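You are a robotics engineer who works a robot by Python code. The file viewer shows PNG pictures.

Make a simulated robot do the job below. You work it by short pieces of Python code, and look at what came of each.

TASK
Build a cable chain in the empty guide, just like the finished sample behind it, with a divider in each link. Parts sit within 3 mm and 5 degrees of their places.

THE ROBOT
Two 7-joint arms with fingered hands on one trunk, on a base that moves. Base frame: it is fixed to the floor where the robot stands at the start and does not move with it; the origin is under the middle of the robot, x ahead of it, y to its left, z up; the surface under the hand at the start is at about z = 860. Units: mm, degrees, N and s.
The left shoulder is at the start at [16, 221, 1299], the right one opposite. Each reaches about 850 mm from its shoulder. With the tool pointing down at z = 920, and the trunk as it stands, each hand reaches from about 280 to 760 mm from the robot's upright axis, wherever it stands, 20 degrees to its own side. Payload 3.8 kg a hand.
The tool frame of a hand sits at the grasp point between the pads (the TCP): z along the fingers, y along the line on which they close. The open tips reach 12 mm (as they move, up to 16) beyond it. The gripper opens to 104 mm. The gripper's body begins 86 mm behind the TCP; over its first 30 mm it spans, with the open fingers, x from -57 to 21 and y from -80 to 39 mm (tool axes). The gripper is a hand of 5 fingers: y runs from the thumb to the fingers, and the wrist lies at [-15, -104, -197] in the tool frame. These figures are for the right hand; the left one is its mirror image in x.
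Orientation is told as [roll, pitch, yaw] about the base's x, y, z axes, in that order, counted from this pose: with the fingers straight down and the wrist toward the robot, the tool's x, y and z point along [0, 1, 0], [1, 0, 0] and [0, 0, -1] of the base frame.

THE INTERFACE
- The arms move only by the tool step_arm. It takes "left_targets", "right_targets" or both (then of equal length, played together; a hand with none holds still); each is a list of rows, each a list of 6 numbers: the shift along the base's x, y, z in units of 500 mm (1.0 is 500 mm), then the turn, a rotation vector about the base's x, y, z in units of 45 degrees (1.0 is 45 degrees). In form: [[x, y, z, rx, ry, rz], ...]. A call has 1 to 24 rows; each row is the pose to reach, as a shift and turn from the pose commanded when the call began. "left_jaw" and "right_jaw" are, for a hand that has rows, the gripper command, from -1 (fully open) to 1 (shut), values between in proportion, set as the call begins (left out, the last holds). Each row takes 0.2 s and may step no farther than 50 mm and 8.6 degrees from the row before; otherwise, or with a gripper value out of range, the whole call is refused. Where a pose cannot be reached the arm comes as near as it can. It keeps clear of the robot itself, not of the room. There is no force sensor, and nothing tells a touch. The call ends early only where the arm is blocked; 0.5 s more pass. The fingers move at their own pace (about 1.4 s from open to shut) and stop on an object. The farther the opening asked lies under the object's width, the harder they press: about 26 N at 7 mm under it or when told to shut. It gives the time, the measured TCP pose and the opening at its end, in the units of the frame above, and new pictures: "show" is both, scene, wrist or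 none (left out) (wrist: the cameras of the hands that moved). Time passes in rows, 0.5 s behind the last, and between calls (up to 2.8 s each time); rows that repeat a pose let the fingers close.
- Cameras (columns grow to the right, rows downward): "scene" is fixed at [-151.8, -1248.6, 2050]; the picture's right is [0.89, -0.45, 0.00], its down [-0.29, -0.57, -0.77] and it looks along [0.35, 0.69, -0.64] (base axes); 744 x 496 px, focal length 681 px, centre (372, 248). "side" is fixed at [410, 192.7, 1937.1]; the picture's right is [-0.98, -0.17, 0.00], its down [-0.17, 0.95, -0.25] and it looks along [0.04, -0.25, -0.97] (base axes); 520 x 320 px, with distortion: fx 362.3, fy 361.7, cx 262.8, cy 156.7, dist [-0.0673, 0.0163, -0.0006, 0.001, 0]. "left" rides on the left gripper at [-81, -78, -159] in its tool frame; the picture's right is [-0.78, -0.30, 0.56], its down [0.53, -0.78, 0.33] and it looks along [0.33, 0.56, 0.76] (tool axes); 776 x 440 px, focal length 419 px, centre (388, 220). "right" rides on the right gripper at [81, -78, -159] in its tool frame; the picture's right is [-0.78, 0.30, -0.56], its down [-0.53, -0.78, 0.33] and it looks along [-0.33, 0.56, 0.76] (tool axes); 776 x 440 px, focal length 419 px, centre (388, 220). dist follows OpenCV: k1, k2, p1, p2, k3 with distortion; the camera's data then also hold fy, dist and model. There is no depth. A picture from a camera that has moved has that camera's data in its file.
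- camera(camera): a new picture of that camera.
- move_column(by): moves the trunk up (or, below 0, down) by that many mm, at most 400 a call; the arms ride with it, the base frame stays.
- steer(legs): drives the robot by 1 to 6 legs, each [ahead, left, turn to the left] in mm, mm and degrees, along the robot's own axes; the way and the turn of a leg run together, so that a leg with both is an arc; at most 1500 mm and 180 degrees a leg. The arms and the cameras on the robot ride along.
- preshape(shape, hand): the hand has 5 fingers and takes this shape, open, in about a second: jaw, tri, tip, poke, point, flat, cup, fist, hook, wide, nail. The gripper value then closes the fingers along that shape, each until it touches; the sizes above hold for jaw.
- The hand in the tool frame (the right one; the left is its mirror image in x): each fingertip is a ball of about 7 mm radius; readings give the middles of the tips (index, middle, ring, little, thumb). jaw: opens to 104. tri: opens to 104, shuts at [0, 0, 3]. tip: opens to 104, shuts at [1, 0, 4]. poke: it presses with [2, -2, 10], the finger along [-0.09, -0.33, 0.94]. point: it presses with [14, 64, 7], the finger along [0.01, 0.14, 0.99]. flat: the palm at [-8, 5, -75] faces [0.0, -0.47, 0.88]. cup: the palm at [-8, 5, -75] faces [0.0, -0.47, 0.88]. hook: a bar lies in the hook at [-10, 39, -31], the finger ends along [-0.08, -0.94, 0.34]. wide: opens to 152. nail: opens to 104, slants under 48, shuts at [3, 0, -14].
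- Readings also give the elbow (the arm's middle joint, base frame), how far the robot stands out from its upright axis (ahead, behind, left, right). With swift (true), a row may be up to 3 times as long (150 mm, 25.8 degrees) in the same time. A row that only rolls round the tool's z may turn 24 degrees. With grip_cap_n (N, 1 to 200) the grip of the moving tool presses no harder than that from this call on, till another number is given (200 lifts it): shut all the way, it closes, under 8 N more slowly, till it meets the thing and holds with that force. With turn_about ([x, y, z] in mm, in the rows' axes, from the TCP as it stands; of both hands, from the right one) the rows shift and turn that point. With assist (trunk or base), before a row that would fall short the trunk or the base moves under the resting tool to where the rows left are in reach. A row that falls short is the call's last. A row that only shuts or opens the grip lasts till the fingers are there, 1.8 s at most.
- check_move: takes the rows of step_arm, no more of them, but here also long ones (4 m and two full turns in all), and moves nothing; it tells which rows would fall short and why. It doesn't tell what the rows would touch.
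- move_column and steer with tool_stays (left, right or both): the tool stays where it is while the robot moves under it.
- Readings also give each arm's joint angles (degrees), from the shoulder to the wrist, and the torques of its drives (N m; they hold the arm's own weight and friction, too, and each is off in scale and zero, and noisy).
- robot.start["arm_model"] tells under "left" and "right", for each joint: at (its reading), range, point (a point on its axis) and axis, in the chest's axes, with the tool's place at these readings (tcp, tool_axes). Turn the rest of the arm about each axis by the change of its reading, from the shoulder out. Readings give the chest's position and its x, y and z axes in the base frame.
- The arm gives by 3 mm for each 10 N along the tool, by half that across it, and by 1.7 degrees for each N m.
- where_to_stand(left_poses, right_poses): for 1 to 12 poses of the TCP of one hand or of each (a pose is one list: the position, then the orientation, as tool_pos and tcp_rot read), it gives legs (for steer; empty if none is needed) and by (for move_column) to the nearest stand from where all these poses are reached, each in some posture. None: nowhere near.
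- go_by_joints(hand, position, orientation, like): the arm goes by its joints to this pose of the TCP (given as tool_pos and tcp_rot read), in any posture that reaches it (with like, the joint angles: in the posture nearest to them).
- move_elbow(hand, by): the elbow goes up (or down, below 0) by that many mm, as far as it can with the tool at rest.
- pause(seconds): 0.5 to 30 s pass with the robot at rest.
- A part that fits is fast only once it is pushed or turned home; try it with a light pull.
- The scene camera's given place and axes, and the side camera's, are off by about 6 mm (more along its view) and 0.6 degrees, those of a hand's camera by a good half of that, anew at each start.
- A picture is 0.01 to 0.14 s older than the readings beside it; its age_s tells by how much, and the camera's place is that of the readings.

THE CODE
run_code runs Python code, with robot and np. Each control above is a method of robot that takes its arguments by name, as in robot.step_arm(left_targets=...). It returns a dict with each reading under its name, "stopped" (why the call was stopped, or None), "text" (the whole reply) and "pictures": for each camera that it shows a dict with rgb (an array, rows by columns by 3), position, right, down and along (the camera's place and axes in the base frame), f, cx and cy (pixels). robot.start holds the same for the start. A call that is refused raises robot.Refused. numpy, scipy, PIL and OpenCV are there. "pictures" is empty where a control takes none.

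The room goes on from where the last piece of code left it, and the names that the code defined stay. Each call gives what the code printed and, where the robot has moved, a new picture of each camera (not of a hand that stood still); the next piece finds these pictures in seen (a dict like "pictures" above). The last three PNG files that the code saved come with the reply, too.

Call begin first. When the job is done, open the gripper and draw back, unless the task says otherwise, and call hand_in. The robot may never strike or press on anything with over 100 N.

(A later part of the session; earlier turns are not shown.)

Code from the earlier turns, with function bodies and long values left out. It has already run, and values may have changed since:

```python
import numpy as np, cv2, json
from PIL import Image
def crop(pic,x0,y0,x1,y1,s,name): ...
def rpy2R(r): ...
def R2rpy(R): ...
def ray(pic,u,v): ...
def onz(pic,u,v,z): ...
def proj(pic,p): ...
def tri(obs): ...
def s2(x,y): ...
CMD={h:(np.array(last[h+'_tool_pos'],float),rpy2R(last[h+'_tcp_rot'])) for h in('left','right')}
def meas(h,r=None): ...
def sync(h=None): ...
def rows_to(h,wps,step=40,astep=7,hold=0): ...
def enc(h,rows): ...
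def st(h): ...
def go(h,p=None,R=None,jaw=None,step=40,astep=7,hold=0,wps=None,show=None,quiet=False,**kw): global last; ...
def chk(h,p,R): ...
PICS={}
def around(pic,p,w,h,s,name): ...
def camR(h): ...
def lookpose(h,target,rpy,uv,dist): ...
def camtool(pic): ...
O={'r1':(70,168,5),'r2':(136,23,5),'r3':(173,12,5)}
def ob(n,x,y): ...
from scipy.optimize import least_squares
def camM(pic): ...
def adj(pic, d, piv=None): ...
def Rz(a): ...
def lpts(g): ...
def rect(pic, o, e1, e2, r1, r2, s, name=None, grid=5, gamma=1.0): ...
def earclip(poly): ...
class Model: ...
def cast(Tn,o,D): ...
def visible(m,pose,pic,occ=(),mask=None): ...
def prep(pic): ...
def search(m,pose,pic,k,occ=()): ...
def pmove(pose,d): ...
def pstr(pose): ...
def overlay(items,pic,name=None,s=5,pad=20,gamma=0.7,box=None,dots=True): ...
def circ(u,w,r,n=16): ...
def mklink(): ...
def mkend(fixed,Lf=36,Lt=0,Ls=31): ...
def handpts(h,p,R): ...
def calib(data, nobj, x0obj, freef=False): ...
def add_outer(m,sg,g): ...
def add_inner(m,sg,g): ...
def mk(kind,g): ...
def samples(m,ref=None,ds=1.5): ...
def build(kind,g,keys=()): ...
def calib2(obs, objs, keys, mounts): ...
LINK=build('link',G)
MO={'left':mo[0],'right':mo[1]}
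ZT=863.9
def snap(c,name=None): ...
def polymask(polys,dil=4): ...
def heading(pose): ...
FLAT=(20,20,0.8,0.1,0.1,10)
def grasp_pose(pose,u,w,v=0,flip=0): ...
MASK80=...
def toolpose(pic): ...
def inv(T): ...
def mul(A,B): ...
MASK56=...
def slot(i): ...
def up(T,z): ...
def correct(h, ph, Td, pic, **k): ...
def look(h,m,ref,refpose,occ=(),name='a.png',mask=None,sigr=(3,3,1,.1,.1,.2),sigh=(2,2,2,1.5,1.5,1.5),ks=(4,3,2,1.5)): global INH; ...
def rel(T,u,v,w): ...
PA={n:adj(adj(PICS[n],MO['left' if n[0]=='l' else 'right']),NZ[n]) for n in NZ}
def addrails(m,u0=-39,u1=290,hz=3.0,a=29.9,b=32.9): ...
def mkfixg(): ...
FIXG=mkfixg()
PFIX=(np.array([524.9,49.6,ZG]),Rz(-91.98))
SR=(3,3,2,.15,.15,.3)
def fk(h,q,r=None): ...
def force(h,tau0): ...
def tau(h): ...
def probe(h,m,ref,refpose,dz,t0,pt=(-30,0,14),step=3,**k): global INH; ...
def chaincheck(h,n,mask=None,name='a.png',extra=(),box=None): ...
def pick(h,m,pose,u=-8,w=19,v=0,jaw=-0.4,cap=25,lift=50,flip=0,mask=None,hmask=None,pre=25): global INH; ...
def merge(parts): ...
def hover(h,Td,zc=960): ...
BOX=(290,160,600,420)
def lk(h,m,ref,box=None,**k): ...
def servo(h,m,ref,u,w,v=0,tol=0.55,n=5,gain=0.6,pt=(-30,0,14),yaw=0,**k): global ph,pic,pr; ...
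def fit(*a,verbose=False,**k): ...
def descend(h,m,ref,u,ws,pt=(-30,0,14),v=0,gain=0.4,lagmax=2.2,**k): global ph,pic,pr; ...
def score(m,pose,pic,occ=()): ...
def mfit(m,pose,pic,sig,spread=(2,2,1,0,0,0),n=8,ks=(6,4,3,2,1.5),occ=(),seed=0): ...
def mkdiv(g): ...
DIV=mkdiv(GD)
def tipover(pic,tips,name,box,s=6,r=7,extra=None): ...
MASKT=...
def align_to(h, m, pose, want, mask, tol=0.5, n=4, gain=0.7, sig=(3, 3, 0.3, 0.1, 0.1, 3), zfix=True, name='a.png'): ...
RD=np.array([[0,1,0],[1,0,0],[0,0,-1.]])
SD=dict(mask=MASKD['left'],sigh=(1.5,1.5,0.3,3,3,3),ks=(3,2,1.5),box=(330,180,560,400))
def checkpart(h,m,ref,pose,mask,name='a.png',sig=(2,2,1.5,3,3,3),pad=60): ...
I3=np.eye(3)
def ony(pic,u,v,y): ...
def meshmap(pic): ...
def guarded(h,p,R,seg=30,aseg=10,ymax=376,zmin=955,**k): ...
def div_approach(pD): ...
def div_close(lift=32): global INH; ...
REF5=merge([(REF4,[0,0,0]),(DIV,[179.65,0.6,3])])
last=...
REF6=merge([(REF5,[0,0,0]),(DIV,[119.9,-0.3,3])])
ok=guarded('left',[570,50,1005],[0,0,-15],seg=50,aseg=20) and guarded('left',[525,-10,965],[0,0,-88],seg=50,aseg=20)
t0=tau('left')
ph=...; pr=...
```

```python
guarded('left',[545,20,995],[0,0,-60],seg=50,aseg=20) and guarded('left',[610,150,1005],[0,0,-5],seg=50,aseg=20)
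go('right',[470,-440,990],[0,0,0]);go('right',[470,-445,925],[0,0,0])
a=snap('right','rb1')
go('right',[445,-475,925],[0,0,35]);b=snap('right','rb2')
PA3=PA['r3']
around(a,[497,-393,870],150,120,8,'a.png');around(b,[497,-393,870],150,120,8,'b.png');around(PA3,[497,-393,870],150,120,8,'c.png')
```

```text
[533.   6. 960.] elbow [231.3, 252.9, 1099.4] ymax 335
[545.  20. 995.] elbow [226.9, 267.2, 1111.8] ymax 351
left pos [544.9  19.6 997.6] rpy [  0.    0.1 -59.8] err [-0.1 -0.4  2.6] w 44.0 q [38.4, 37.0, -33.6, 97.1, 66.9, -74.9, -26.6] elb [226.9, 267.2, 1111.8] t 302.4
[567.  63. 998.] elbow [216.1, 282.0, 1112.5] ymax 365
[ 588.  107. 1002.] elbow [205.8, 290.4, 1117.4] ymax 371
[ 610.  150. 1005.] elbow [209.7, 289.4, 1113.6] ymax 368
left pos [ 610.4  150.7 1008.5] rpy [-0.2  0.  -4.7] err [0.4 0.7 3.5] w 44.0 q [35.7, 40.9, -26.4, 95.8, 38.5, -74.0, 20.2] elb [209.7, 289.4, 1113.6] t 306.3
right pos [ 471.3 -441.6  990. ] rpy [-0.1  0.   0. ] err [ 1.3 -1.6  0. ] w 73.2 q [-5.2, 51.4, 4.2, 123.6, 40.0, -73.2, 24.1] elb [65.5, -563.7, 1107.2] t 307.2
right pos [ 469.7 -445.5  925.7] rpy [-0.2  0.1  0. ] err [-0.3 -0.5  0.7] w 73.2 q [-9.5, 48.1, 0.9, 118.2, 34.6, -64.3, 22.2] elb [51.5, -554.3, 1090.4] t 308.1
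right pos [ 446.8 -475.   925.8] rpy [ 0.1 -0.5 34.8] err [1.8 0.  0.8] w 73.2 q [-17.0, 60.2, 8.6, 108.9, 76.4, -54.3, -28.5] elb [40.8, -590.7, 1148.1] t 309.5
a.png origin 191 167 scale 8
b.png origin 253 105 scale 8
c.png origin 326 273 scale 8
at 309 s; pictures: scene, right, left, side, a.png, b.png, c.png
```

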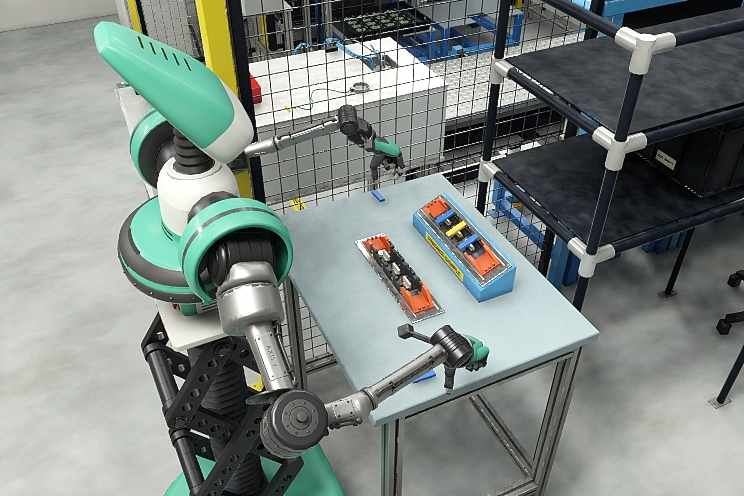

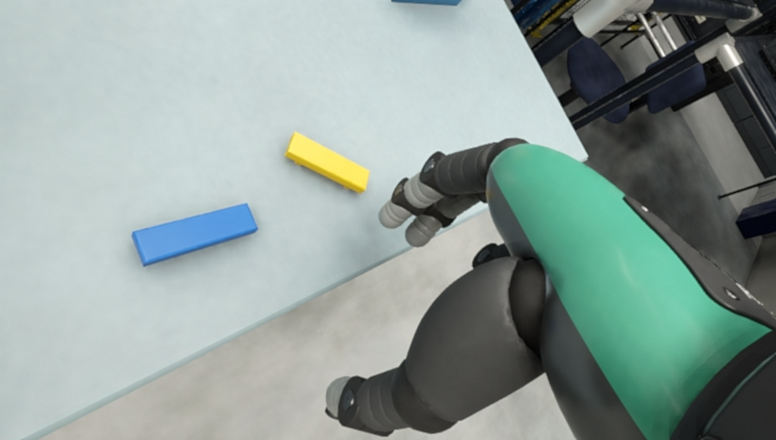

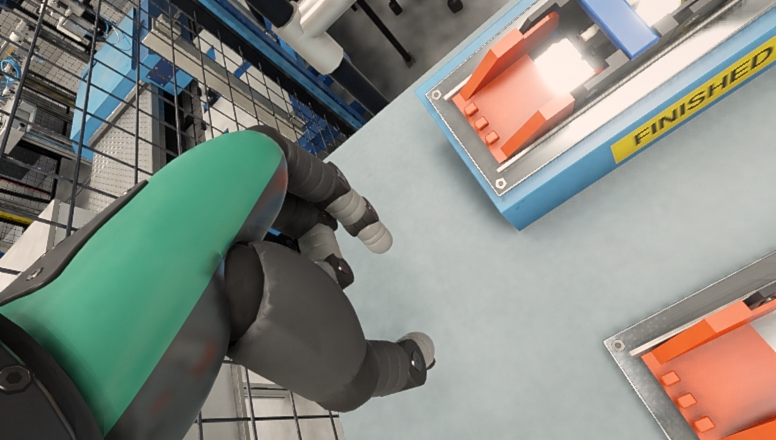

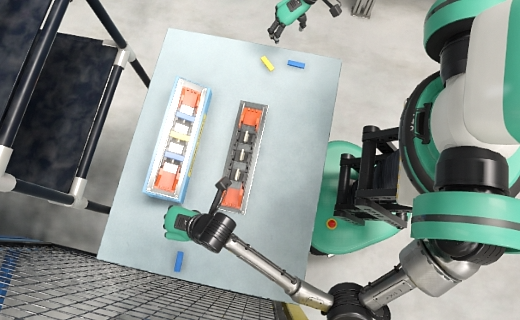

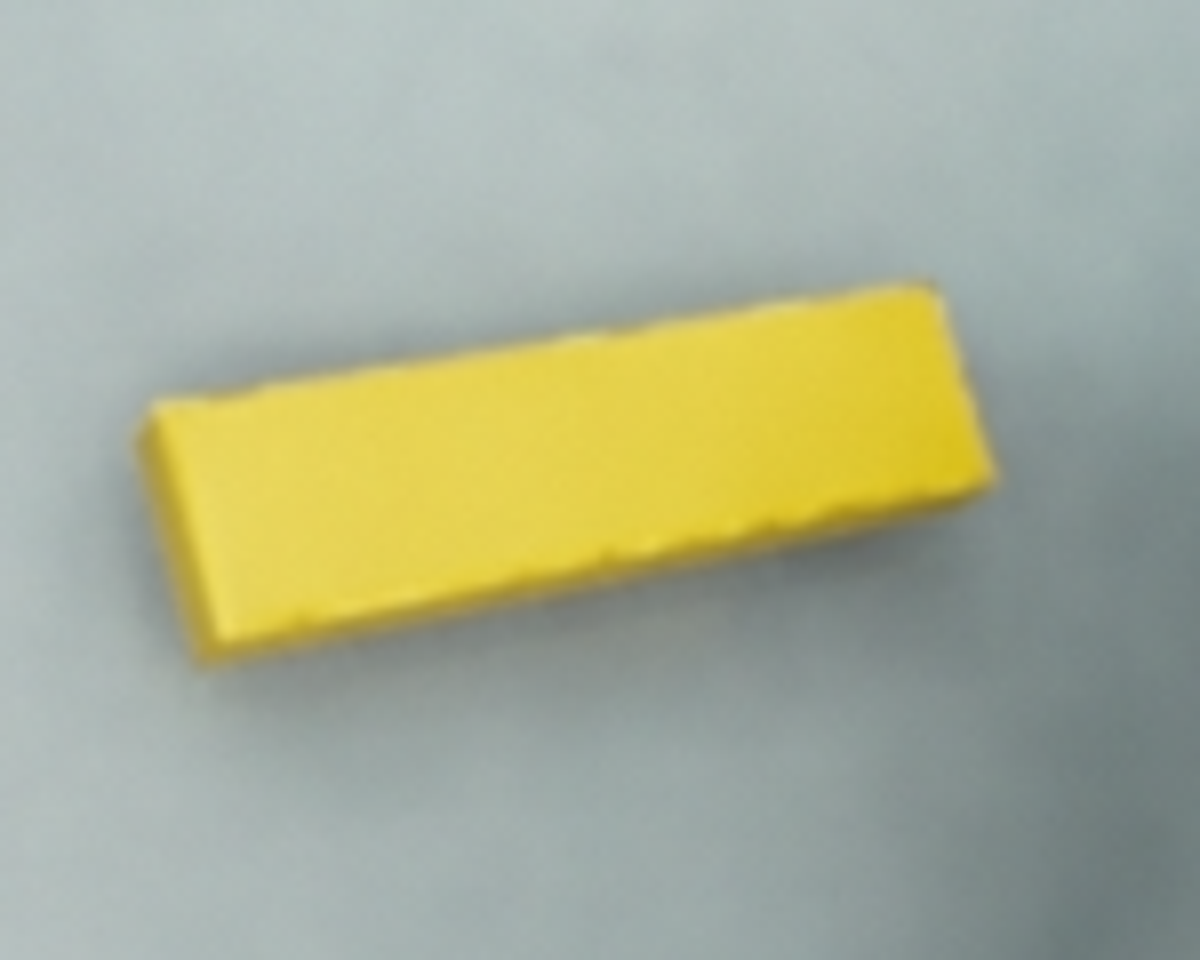

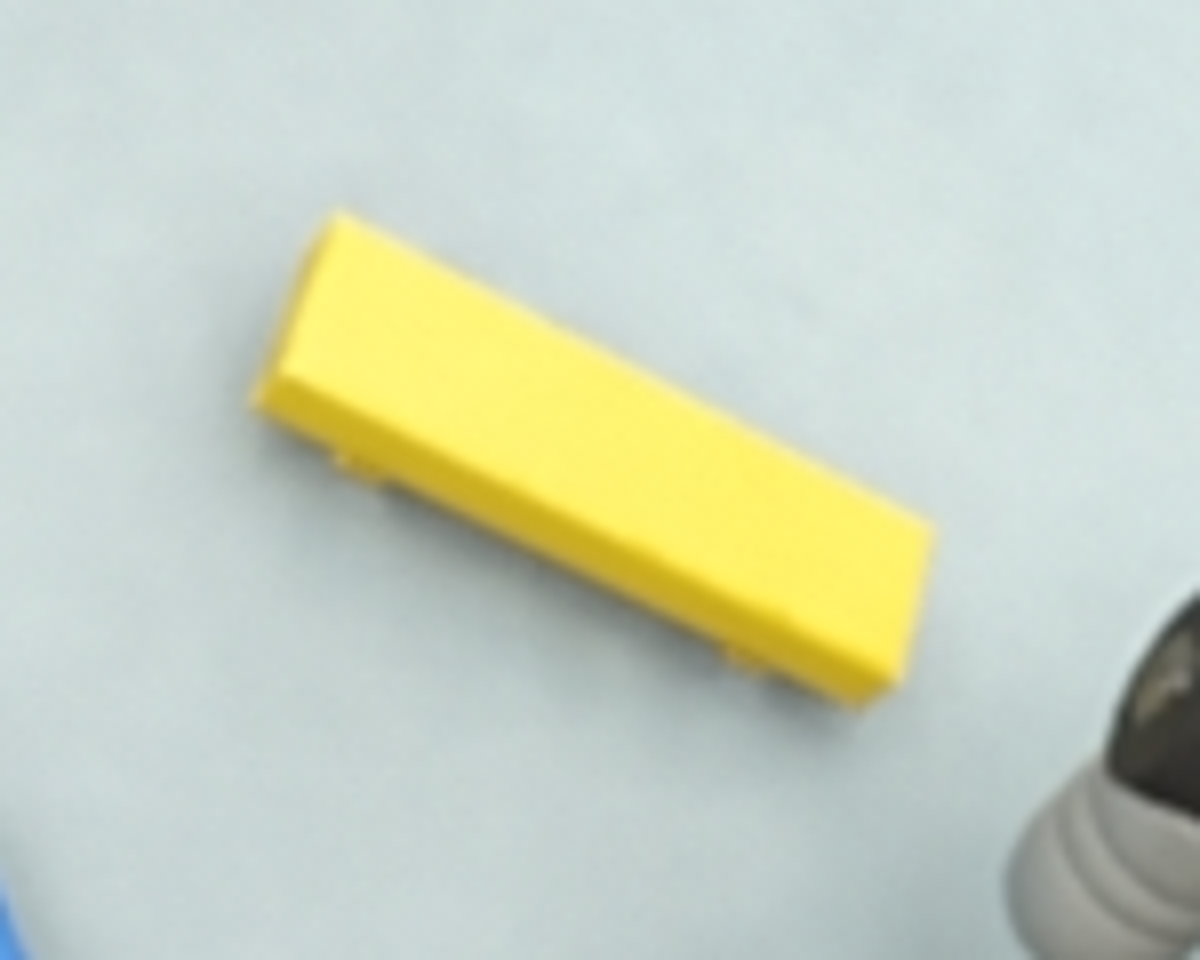

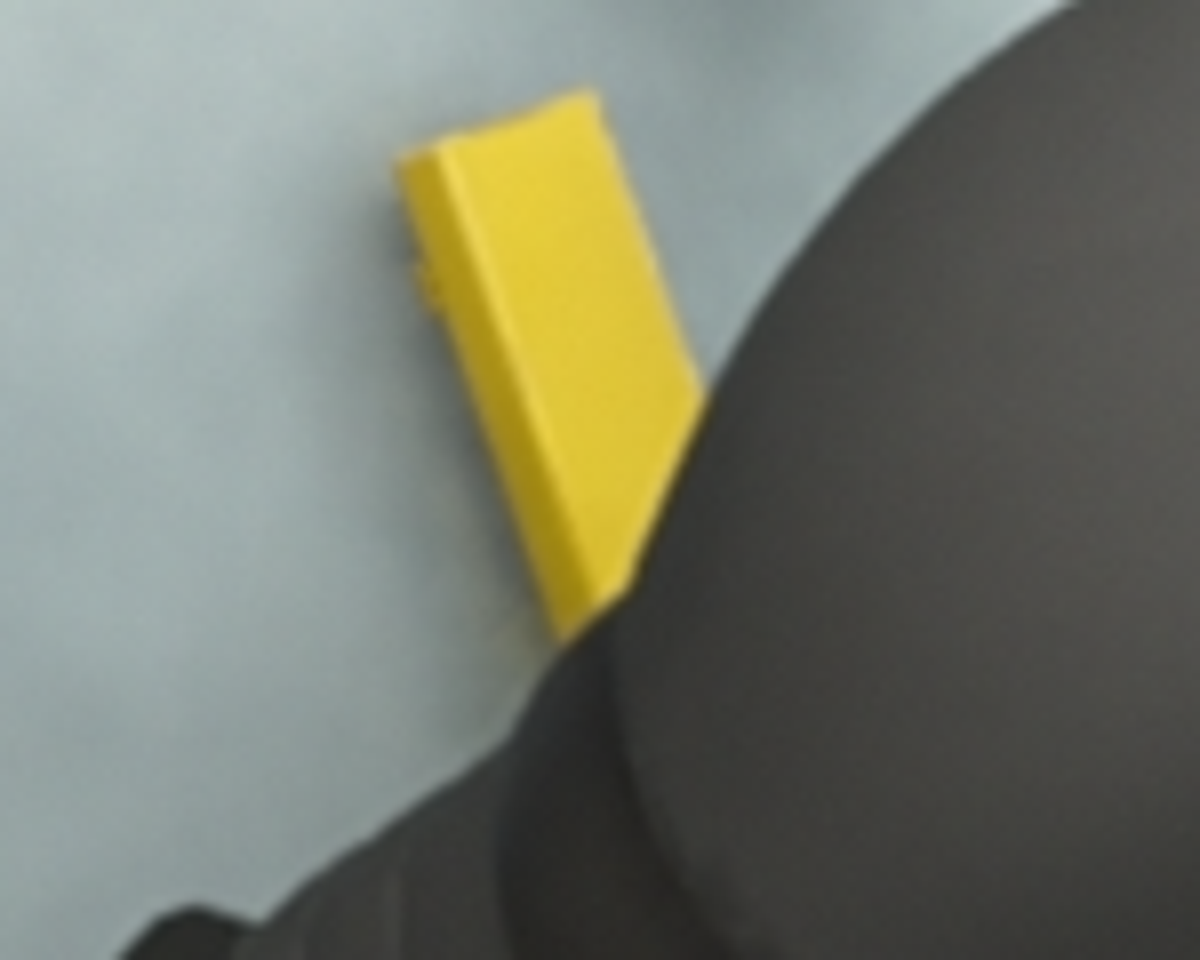

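```python
O.update(rb1=(191,167,8),rb2=(253,105,8),r3c=(326,273,8));PICS['r3c']=PA['r3']
bp={'Lu':[('rb1',153,403),('rb2',338,207),('r3c',592,90)],'Ld':[('rb1',222,642),('rb2',281,370),('r3c',441,142)],
'Ru':[('rb1',933,282),('rb2',935,527)],'Rd':[('rb1',996,480),('rb2',903,683)],'bLd':[('rb1',198,664),('rb2',252,404),('r3c',396,162)],'bRd':[('rb1',960,505),('rb2',860,711)]}
Xb={k:tri([ob(*o) for o in v]) for k,v in bp.items()}
c=np.mean([Xb[k][0] for k in('Lu','Ld','Ru','Rd')],0);e=Xb['Lu'][0]+Xb['Ld'][0]-Xb['Ru'][0]-Xb['Rd'][0];hd=np.degrees(np.arctan2(e[1],e[0]));c[2]=ZT
print(c,hd)
for k in Xb: print(k,Rz(hd).T@(Xb[k][0]-c),Xb[k][1])
for x,y in[(335,463),(375,483),(724,660),(757,676)]: print('leg',Rz(hd).T@(onz(*ob('rb2',x,y),ZT)-c))
cY,hY=c,hd
```

```text
[ 498.23 -391.57  863.9 ] 135.06059182871397
Lu [28.18 -8.17  8.95] [array([ 0.6, -0.3]), array([-0.7,  0.3]), array([ 0.4, -0.1])]
Ld [28.27  8.17  9.36] [array([ 0.7, -0.3]), array([-0.5, -0.3]), array([-0.2,  0.1])]
Ru [-27.96  -7.73   9.45] [array([ 0.5, -0.3]), array([-0.5, -0. ])]
Rd [-28.49   7.73   8.41] [array([ 0.7, -0.4]), array([-0.7, -0. ])]
bLd [28.09  7.73  2.56] [array([ 0.5, -0.2]), array([-0.6,  0.1]), array([ 0.2, -0.1])]
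bRd [-28.34   7.64   1.96] [array([ 0.4, -0.2]), array([-0.4, -0. ])]
leg [19.67  7.2   0.  ]
leg [16.16  7.22  0.  ]
leg [-16.3    7.64   0.  ]
leg [-19.52   7.62   0.  ]
at 309 s; pictures: none, as the robot has not moved
```

```python
def mkbar(H=9.6,B=2.8):
    m=Model();m.box(-8,8,-28,28,B,H)
    for sg in(1,-1): m.box(-7.5,7.5,*sorted((sg*16.2,sg*19.5)),0,B)
    return m.done(1.2)
pY=(cY,Rz(hY-90))
for H,B in[(9,2.5),(9,3),(10,3),(10,4),(10,2),(11,3),(11,4)]:
    m=mkbar(H,B);sc=[];zz=[]
    for n in('rb1','rb2'):
        p=fit(m,pY,PICS[n],sig=(3,3,3,.1,.1,2),ks=(3,2,1.5));sc.append(round(float(score(m,p,PICS[n])),2));zz.append(round(p[0][2],1))
    print(H,B,sc,zz)
BAR=mkbar(10,3)
# the sample, seen by the right camera
r4=adj(PICS['r4'],MO['right']);O['r4']=(0,0,3)
c=onz(r4,(640+887+935+697)/4/3,(513+347+415+582)/4/3,966);print(c)
SAMP=merge([(LINK,[-60,0,0]),(LINK,[0,0,0]),(LINK,[60,0,0])])
r4['mask']=MASK80['right']
best=[]
for z in np.arange(925,950,3.):
    c=onz(r4,263.3,154.7,z+30);c[2]=z
    p=fit(SAMP,(c,Rz(-92)),r4,sig=(5,5,5,.2,.2,2),ks=(4,3,2,1.5),occ=[(BAR,(c+Rz(-92)@[du,0,20],Rz(-92))) for du in(-60,0,60)]);best.append((score(SAMP,p,r4),z,p))
best.sort(key=lambda b:-b[0]);print([(round(b[0],2),round(b[2][0][2],1)) for b in best]);ps=best[0][2];print(pstr(ps))
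its=[]
for du in(-60,0,60):
    q=fit(BAR,rel(ps,du,0,19.5),r4,sig=(.3,.3,3,.1,.1,.3),ks=(3,2,1.5),occ=[(SAMP,ps)]);its.append((BAR,q));print(pstr(mul(inv(ps),q)))
overlay([(SAMP,ps)]+its,r4,'a.png',box=(110,10,400,300))
overlay([(BAR,fit(BAR,pY,PICS['rb2'],sig=(3,3,3,.1,.1,2),ks=(3,2,1.5)))],PICS['rb2'],'b.png',s=8)
```

```text
9 2.5 [0.57, 0.74] [np.float64(863.6), np.float64(864.0)]
9 3 [0.6, 0.75] [np.float64(863.8), np.float64(864.4)]
10 3 [0.54, 0.62] [np.float64(862.7), np.float64(863.1)]
10 4 [0.59, 0.73] [np.float64(863.0), np.float64(863.7)]
10 2 [0.5, 0.53] [np.float64(862.9), np.float64(863.2)]
11 3 [0.5, 0.52] [np.float64(862.3), np.float64(862.6)]
11 4 [0.52, 0.6] [np.float64(862.1), np.float64(862.5)]
[690.45 -79.17 966.  ]
[(np.float64(0.14), np.float64(930.4)), (np.float64(0.13), np.float64(928.6)), (np.float64(0.13), np.float64(932.3)), (np.float64(0.13), np.float64(926.9)), (np.float64(0.13), np.float64(934.3)), (np.float64(0.12), np.float64(937.9)), (np.float64(0.12), np.float64(936.5)), (np.float64(0.1), np.float64(945.7)), (np.float64(0.1), np.float64(950.1))]
c [693.89 -78.13 930.4 ] rpy [ -0.02   0.04 -91.99]
c [-60.07  -0.09  18.17] rpy [ 0. -0. -0.]
c [ 0.    0.01 19.77] rpy [ 0.   -0.    0.06]
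c [59.71  0.01 19.76] rpy [ 0.   -0.01 -0.03]
a.png origin 110 10 scale 3.793
b.png origin 264 111 scale 8
at 309 s; pictures: a.png, b.png
```

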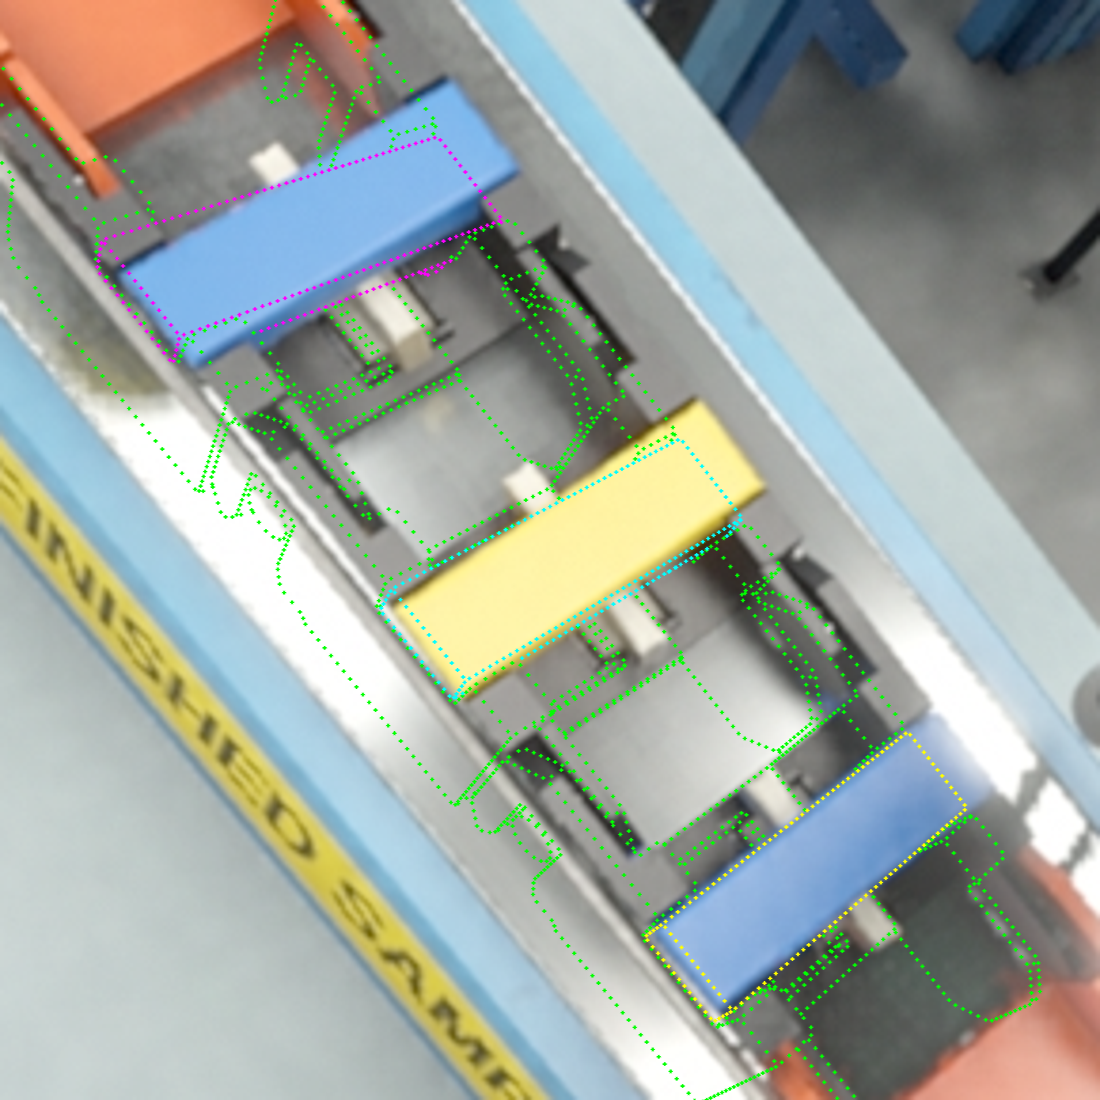

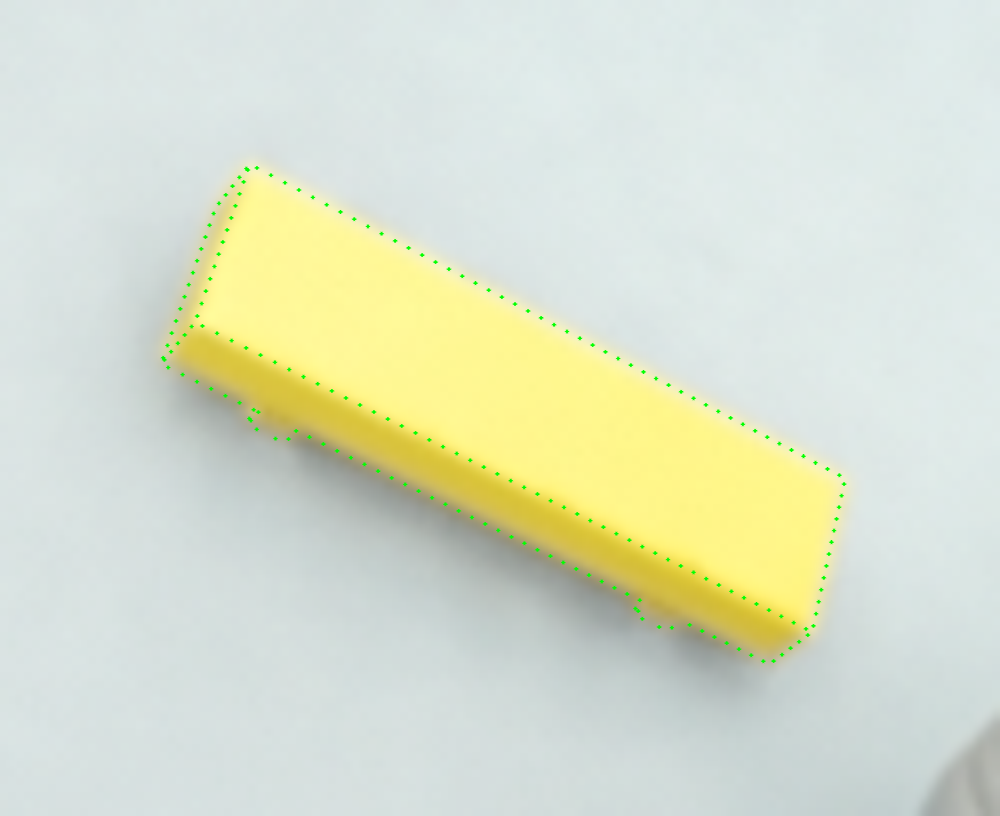

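```python
BAR=mkbar(9.3,3)
ip=np.array([(424,246),(686,94),(741,164),(480,319),(640,513),(887,347),(935,415),(697,582),(846,763),(1070,594),(1113,655),(897,829)])/3.
op=np.array([[du+a,b,29] for du in(-60,0,60) for a,b in((-8,-28),(-8,28),(8,28),(8,-28))],float)
def f(d):
    c,R=pmove((np.array([694,-78,930.]),Rz(-92)),d);return (proj(r4,op@R.T+c)-ip).ravel()
s=least_squares(f,np.r_[0,0,0,0,-20,0]);ps=pmove((np.array([694,-78,930.]),Rz(-92)),s.x);print(pstr(ps),np.std(s.fun))
for k in range(2):
    ps=mfit(SAMP,ps,r4,(3,3,3,2,2,2),spread=(1,1,1.5,0,1,0),n=6,ks=(4,3,2,1.5),occ=[(BAR,rel(ps,du,0,19.5)) for du in(-60,0,60)])
its=[]
for du in(-60,0,60):
    q=fit(BAR,rel(ps,du,0,19.5),r4,sig=(2,2,2,.3,.3,.3),ks=(3,2,1.5),occ=[(SAMP,ps)]);its.append((BAR,q));print('bar',pstr(mul(inv(ps),q)))
for du in(-60,0,60):
    q=fit(DIV,rel(ps,du,0,3),r4,sig=(1,1,.3,.3,.3,.3),ks=(3,2,1.5),occ=[(SAMP,ps)]+its[:3]);its.append((DIV,q));print('div',pstr(mul(inv(ps),q)))
overlay([(SAMP,ps)]+its,r4,'a.png',box=(110,10,400,300))
```

```text
c [707.9  -77.3  932.16] rpy [ 24.4    1.41 -91.25] 0.52446177938023
scores [np.float64(0.43), np.float64(0.43), np.float64(0.42), np.float64(0.42), np.float64(0.42), np.float64(0.3)] c [707.85 -78.38 932.92] rpy [ 25.23  -0.32 -92.14]
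scores [np.float64(0.43), np.float64(0.43), np.float64(0.43), np.float64(0.43), np.float64(0.42), np.float64(0.31)] c [707.8  -78.42 933.05] rpy [ 25.31  -0.42 -92.19]
bar c [-60.41   0.01  20.09] rpy [-0.   -0.03 -0.03]
bar c [-0.17  0.01 20.24] rpy [-0.   -0.01 -0.03]
bar c [59.91 -0.05 19.37] rpy [-0.   -0.    0.01]
div c [-60.27   0.2    2.94] rpy [ 0.    0.01 -0.01]
div c [-0.06  0.15  2.94] rpy [0.01 0.   0.01]
div c [59.77  0.05  2.98] rpy [-0. -0. -0.]
a.png origin 110 10 scale 3.793
at 309 s; pictures: a.png
```

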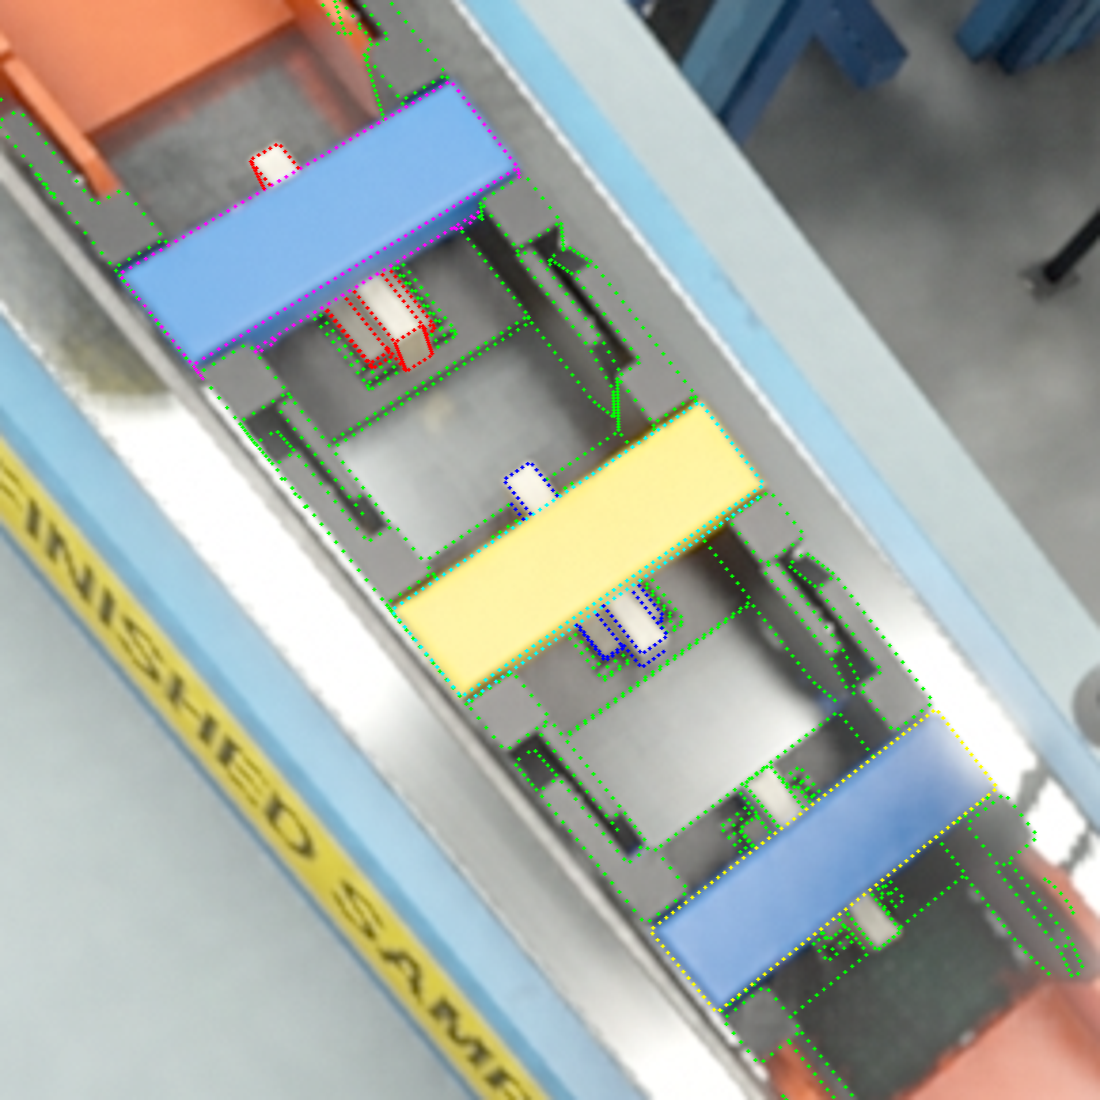

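```python
st('right'); st('left')
print(pY)
```

```text
(array([ 498.23, -391.57,  863.9 ]), array([[ 0.71, -0.71,  0.  ],
       [ 0.71,  0.71,  0.  ],
       [ 0.  ,  0.  ,  1.  ]]))
at 309 s; pictures: none, as the robot has not moved
```

```python
print(st('right')); print(st('left'))
```

```text
right pos [ 446.8 -475.   925.8] rpy [ 0.1 -0.5 34.8] err [1.8 0.  0.8] w 73.2 q [-17.0, 60.2, 8.6, 108.9, 76.4, -54.3, -28.5] elb [40.8, -590.7, 1148.1] t 309.5
left pos [ 610.7  148.8 1007.2] rpy [-0.2  0.  -4.8] err [ 0.7 -1.2  2.2] w 44.0 q [35.7, 40.9, -26.4, 95.9, 38.4, -74.0, 20.2] elb [209.7, 289.4, 1113.6] t 309.5
at 309 s; pictures: none, as the robot has not moved
```

```python
pr_=snap('right');Image.fromarray(pr_['rgb']).save('a.png')
ps=snap('side');crop(ps,0,0,520,320,2.5,'b.png')
pl=snap('left');Image.fromarray(pl['rgb']).save('c.png')
print(BOX,SR,FLAT)
print(np.array(BAR.T).reshape(-1,3).min(0),np.array(BAR.T).reshape(-1,3).max(0))
print(last.keys())
```

```text
(290, 160, 600, 420) (3, 3, 2, 0.15, 0.15, 0.3) (20, 20, 0.8, 0.1, 0.1, 10)
[ -8. -28.   0.] [ 8.  28.   9.3]
dict_keys(['stopped', 'text', 'clock', 'left_tool_pos', 'left_tcp_rot', 'left_gripper_width', 'left_shape', 'left_fingertips', 'left_joint angles', 'left_joint torques', 'left_elbow', 'right_tool_pos', 'right_tcp_rot', 'right_gripper_width', 'right_shape', 'right_fingertips', 'right_joint angles', 'right_joint torques', 'right_elbow', "right joints allow a turn about the tool's z of", 'trunk travel left (down, up)', 'robot x, y, heading', 'stands out', 'chest position', 'chest axes', 'pictures'])
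at 309 s; pictures: a.png, b.png, c.png
```

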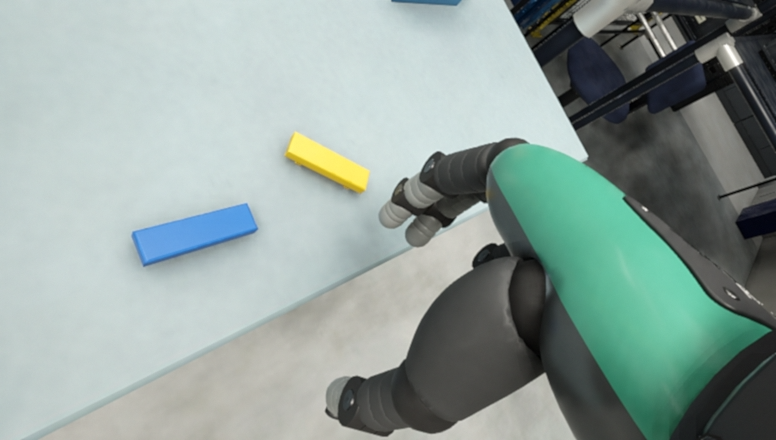

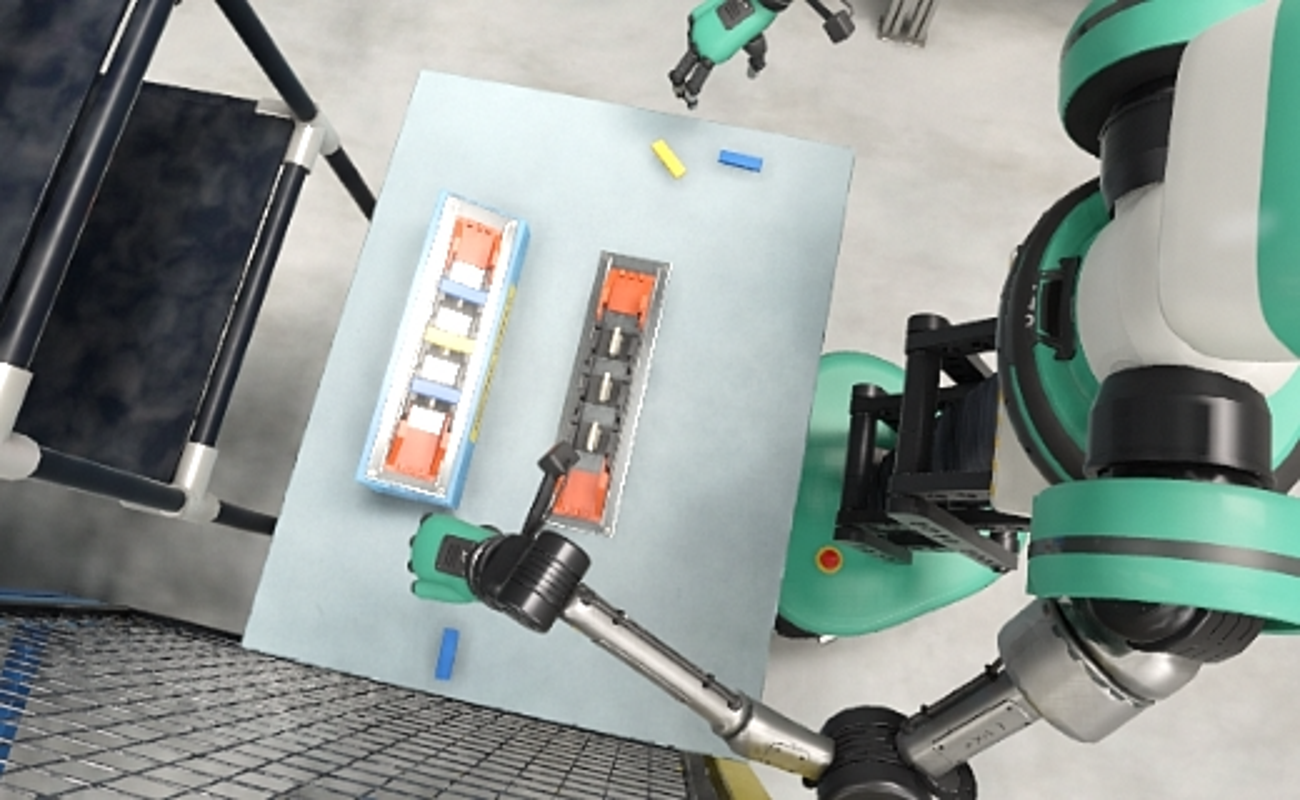

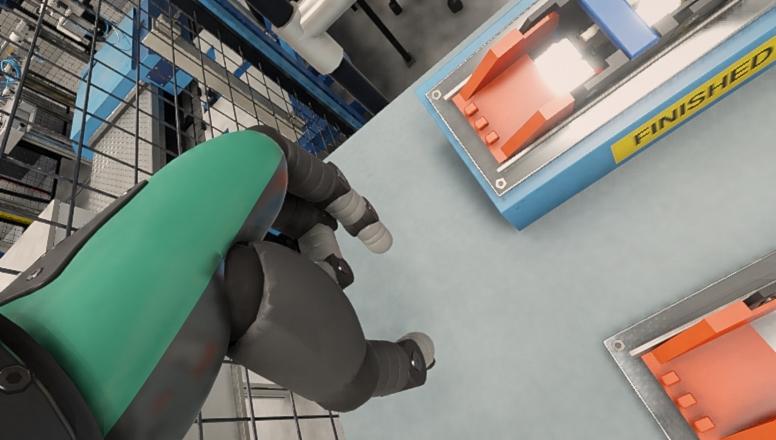

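```python
pic=pr_;pic['mask']=MASK80['right']
c=onz(pic,195,232,ZT+9.3);a=onz(pic,136,247,ZT+9.3);b=onz(pic,253,216,ZT+9.3);print(c,a,b,np.degrees(np.arctan2(*(b-a)[1::-1])),np.linalg.norm(b-a))
hd=np.degrees(np.arctan2(*(b-a)[1::-1]))-90
pB=mfit(BAR,(np.r_[c[:2],ZT],Rz(hd)),pic,FLAT,spread=(1,1,0,0,0,2))
pY2=fit(BAR,pY,pic,sig=FLAT);print(pstr(pB),pstr(pY2))
overlay([(BAR,pB),(BAR,pY2)],pic,'a.png')
T=np.array(LINK.T).reshape(-1,3);print([np.unique(np.round(T[:,i],1)) for i in range(3)])
T=np.array(FIXG.T).reshape(-1,3);print([np.unique(np.round(T[:,i],1)) for i in range(3)])
T=np.array(DIV.T).reshape(-1,3);print([np.unique(np.round(T[:,i],1)) for i in range(3)])
print(chk('right',np.r_[pB[0][:2],ZT+11],[0,0,heading(pB)+90]))
print(chk('right',slot(3)[0]+[0,0,30],[0,0,-2]))
print(chk('right',slot(2)[0]+[0,0,30],[0,0,-2]))
```

```text
[ 402.48 -405.71  873.2 ] [ 376.31 -403.2   873.2 ] [ 433.48 -408.    873.2 ] -4.801877827251752 57.36817523772673
scores [np.float64(0.76), np.float64(0.76), np.float64(0.76), np.float64(0.76), np.float64(0.76), np.float64(0.76), np.float64(0.76), np.float64(0.59)] c [ 405.29 -405.86  863.89] rpy [  0.    -0.   -94.18]
c [ 405.29 -405.86  863.89] rpy [  0.    -0.   -94.18] c [ 498.29 -391.76  863.91] rpy [-0.   -0.   45.14]
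a.png origin 111 111 scale 4.676
[array([-40.7, -36.8, -34.7, -34.3, -25.4, -23.5, -18. , -14.4, -13.3,  -9.2,  -8.6,   8.6,   9.2,  13.3,  14.4,  18. ,  25.9,  26.2,  27.1,  28.4,
        30. ,  31.6,  32.9,  33.8,  34.1,  35. ,  38.5,  40.9]), array([-28. , -24.5, -23.3, -23. , -22.4, -20. ,  -8.3,  -7.3,   7.3,   8.3,  20. ,  22.4,  23. ,  23.3,  24.5,  28. ]), array([ 0. ,  1.3,  1.5,  3. ,  5. ,  5.5,  6. ,  6.5,  7.5,  9.9, 10.2, 11.1, 12.4, 14. , 15.6, 16.9, 17.8, 18.1, 19. , 21.2, 22. , 23.4, 25.5,
       27. , 30. ])]
[array([-39. , -36.2, -30.1,   0. ,  18. ,  25.9,  26.2,  27.1,  28.4,  30. ,  31.6,  32.9,  33.8,  34.1,  35. ,  38.5,  40.9, 290. ]), array([-32.9, -29.9, -28. , -23.3, -23. , -22.4, -20. ,  20. ,  22.4,  23. ,  23.3,  28. ,  29.9,  32.9]), array([ 0. ,  1.5,  3. ,  7.5,  9.9, 10.2, 11.1, 12.4, 14. , 15.6, 16.9, 17.8, 18.1, 21.2, 25.5, 27. , 30. ])]
[array([-17., -12.,  12.,  17.]), array([-6. , -2.5,  2.5,  6. ]), array([ 0. ,  2.5,  5. , 18. ])]
every row is in reach
right fingertips at the last pose, as now bent (base frame): [[449.0, -400.0, 872.0], [447.0, -418.0, 872.0], [396.0, -430.0, 930.0], [395.0, -441.0, 936.0], [360.0, -403.0, 872.0]]
every row is in reach
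right fingertips at the last pose, as now bent (base frame): [[562.0, -123.0, 897.0], [561.0, -141.0, 897.0], [511.0, -155.0, 956.0], [509.0, -166.0, 962.0], [474.0, -129.0, 898.0]]
every row is in reach
right fingertips at the last pose, as now bent (base frame): [[564.0, -63.0, 897.0], [563.0, -81.0, 897.0], [513.0, -95.0, 956.0], [511.0, -106.0, 962.0], [476.0, -69.0, 898.0]]
at 309 s; pictures: scene, side, a.png
```

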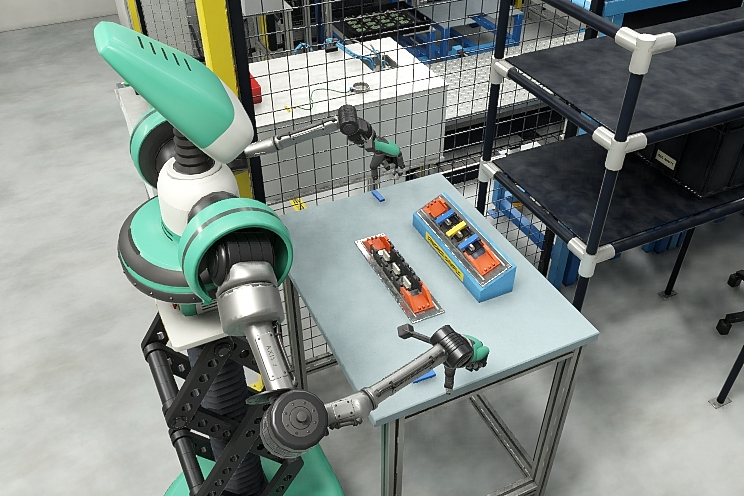

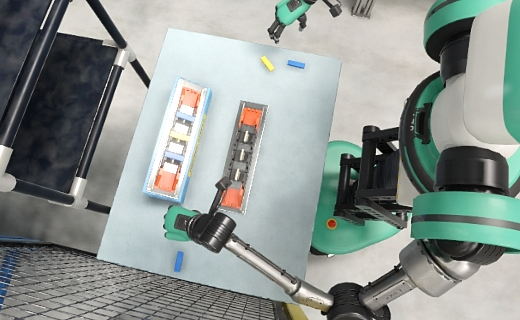

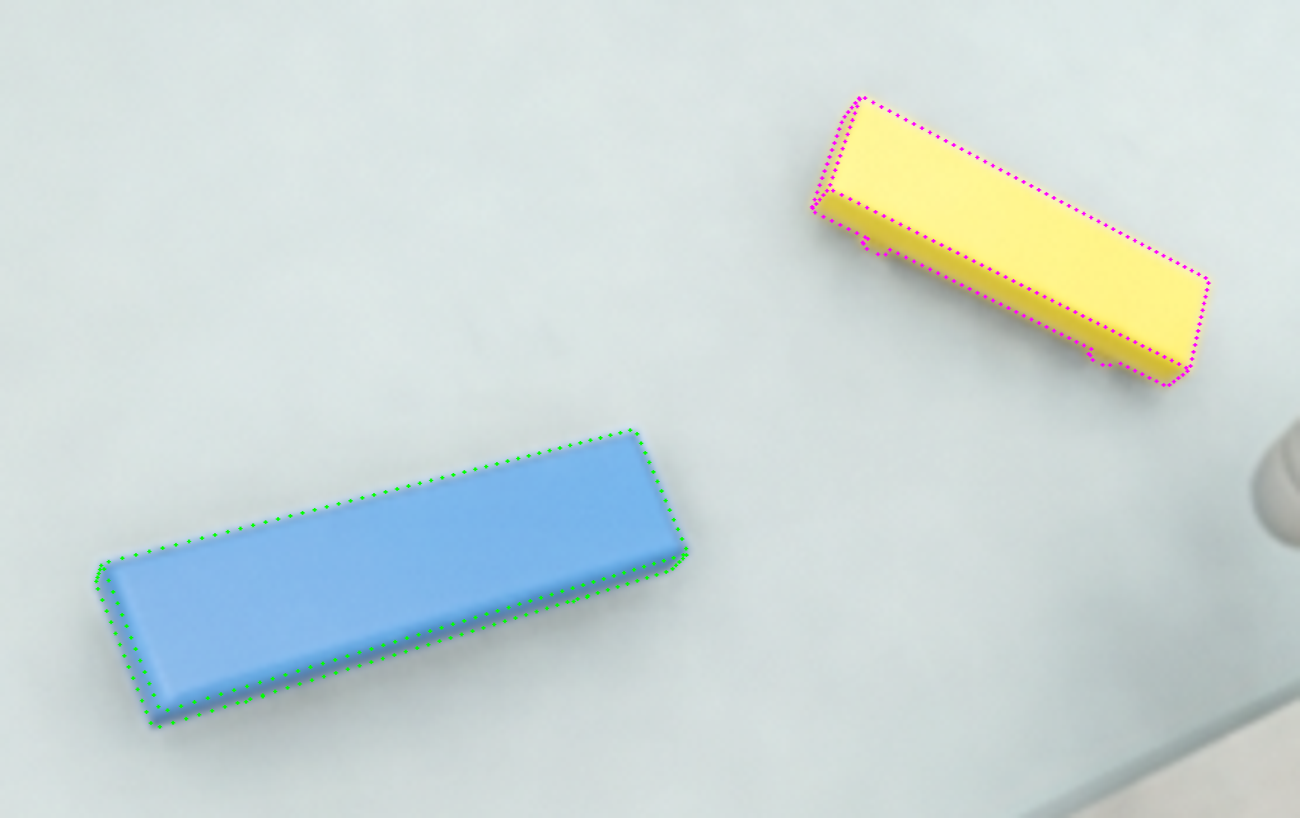

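```python
h='right'
go(h,[430,-440,945],[0,0,20],quiet=True)
last=robot.preshape(shape='tip',hand=h)
go(h,np.r_[pB[0][:2],ZT+45],[0,0,heading(pB)+90],jaw=-0.07,hold=5);print(last['right_fingertips'])
pic=snap(h);pic['mask']=MASK56[h];p2=fit(BAR,pB,pic,sig=FLAT);print(pstr(p2))
tips=np.array(last['right_fingertips'])
print(tips)
Image.fromarray(pic['rgb']).save('b.png')
```

```text
right pos [ 405.8 -403.6  910.1] rpy [ 0.3  0.  -4.1] err [0.51 2.26 1.2 ] w 55.0 q [-23.7, 42.4, 2.9, 131.2, 21.3, -65.9, 31.7] elb [-5.9, -530.5, 1083.0] t 313.3
[[-0.5, 35.0, 4.2], [-9.1, -4.1, -47.1], [-24.9, -7.3, -54.4], [-35.8, -8.1, -61.9], [-0.2, -36.2, 2.8]]
c [ 404.34 -405.49  863.74] rpy [ -0.    -0.   -94.07]
[[ -0.5  35.    4.2]
 [ -9.1  -4.1 -47.1]
 [-24.9  -7.3 -54.4]
 [-35.8  -8.1 -61.9]
 [ -0.2 -36.2   2.8]]
at 313 s; pictures: scene, right, side, b.png
```

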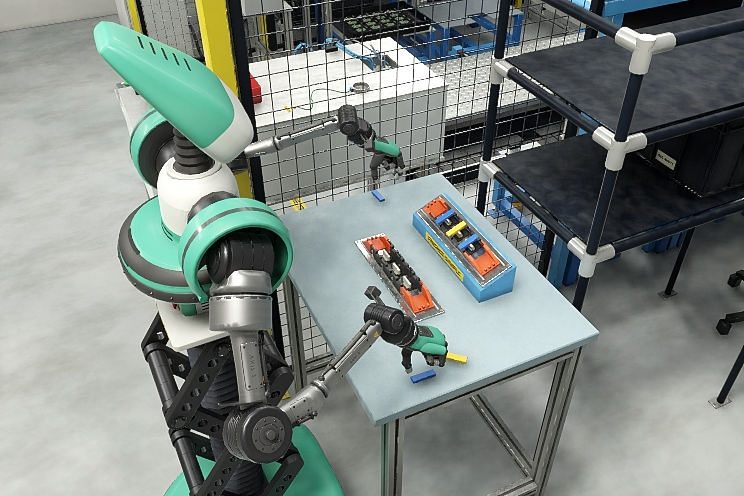

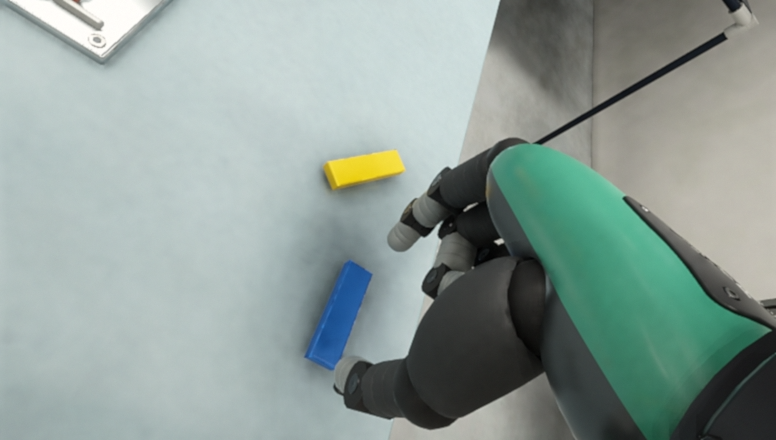

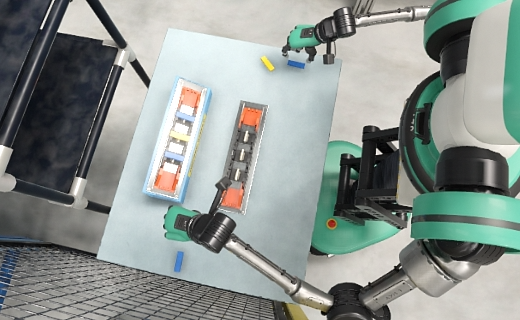

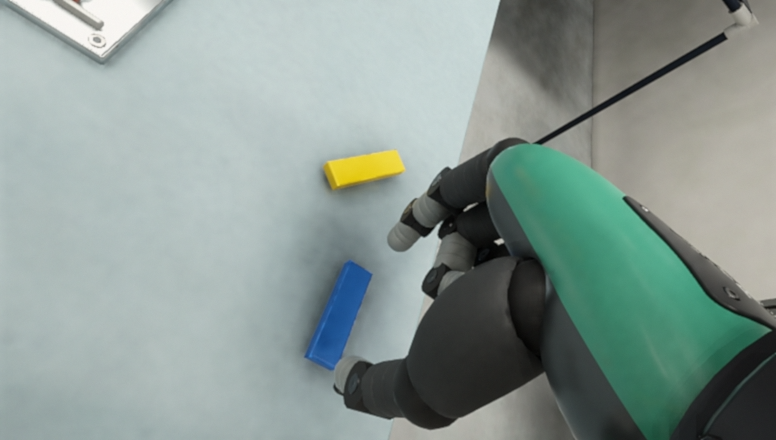

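```python
tipover(pic,[tips[0],tips[4]],'a.png',(310,200,450,400),s=6)
print(MO)
print(last['right_tool_pos'],pic['pt'])
```

```text
a.png origin 310 200 scale 6.0
{'left': array([-0.36,  2.83,  2.54, -0.35, -0.12, -0.03]), 'right': array([ 1.53,  0.25, -0.59,  0.08, -0.16, -0.12])}
[405.8, -403.6, 910.1] [ 405.08 -405.01  909.48]
at 313 s; pictures: a.png
```

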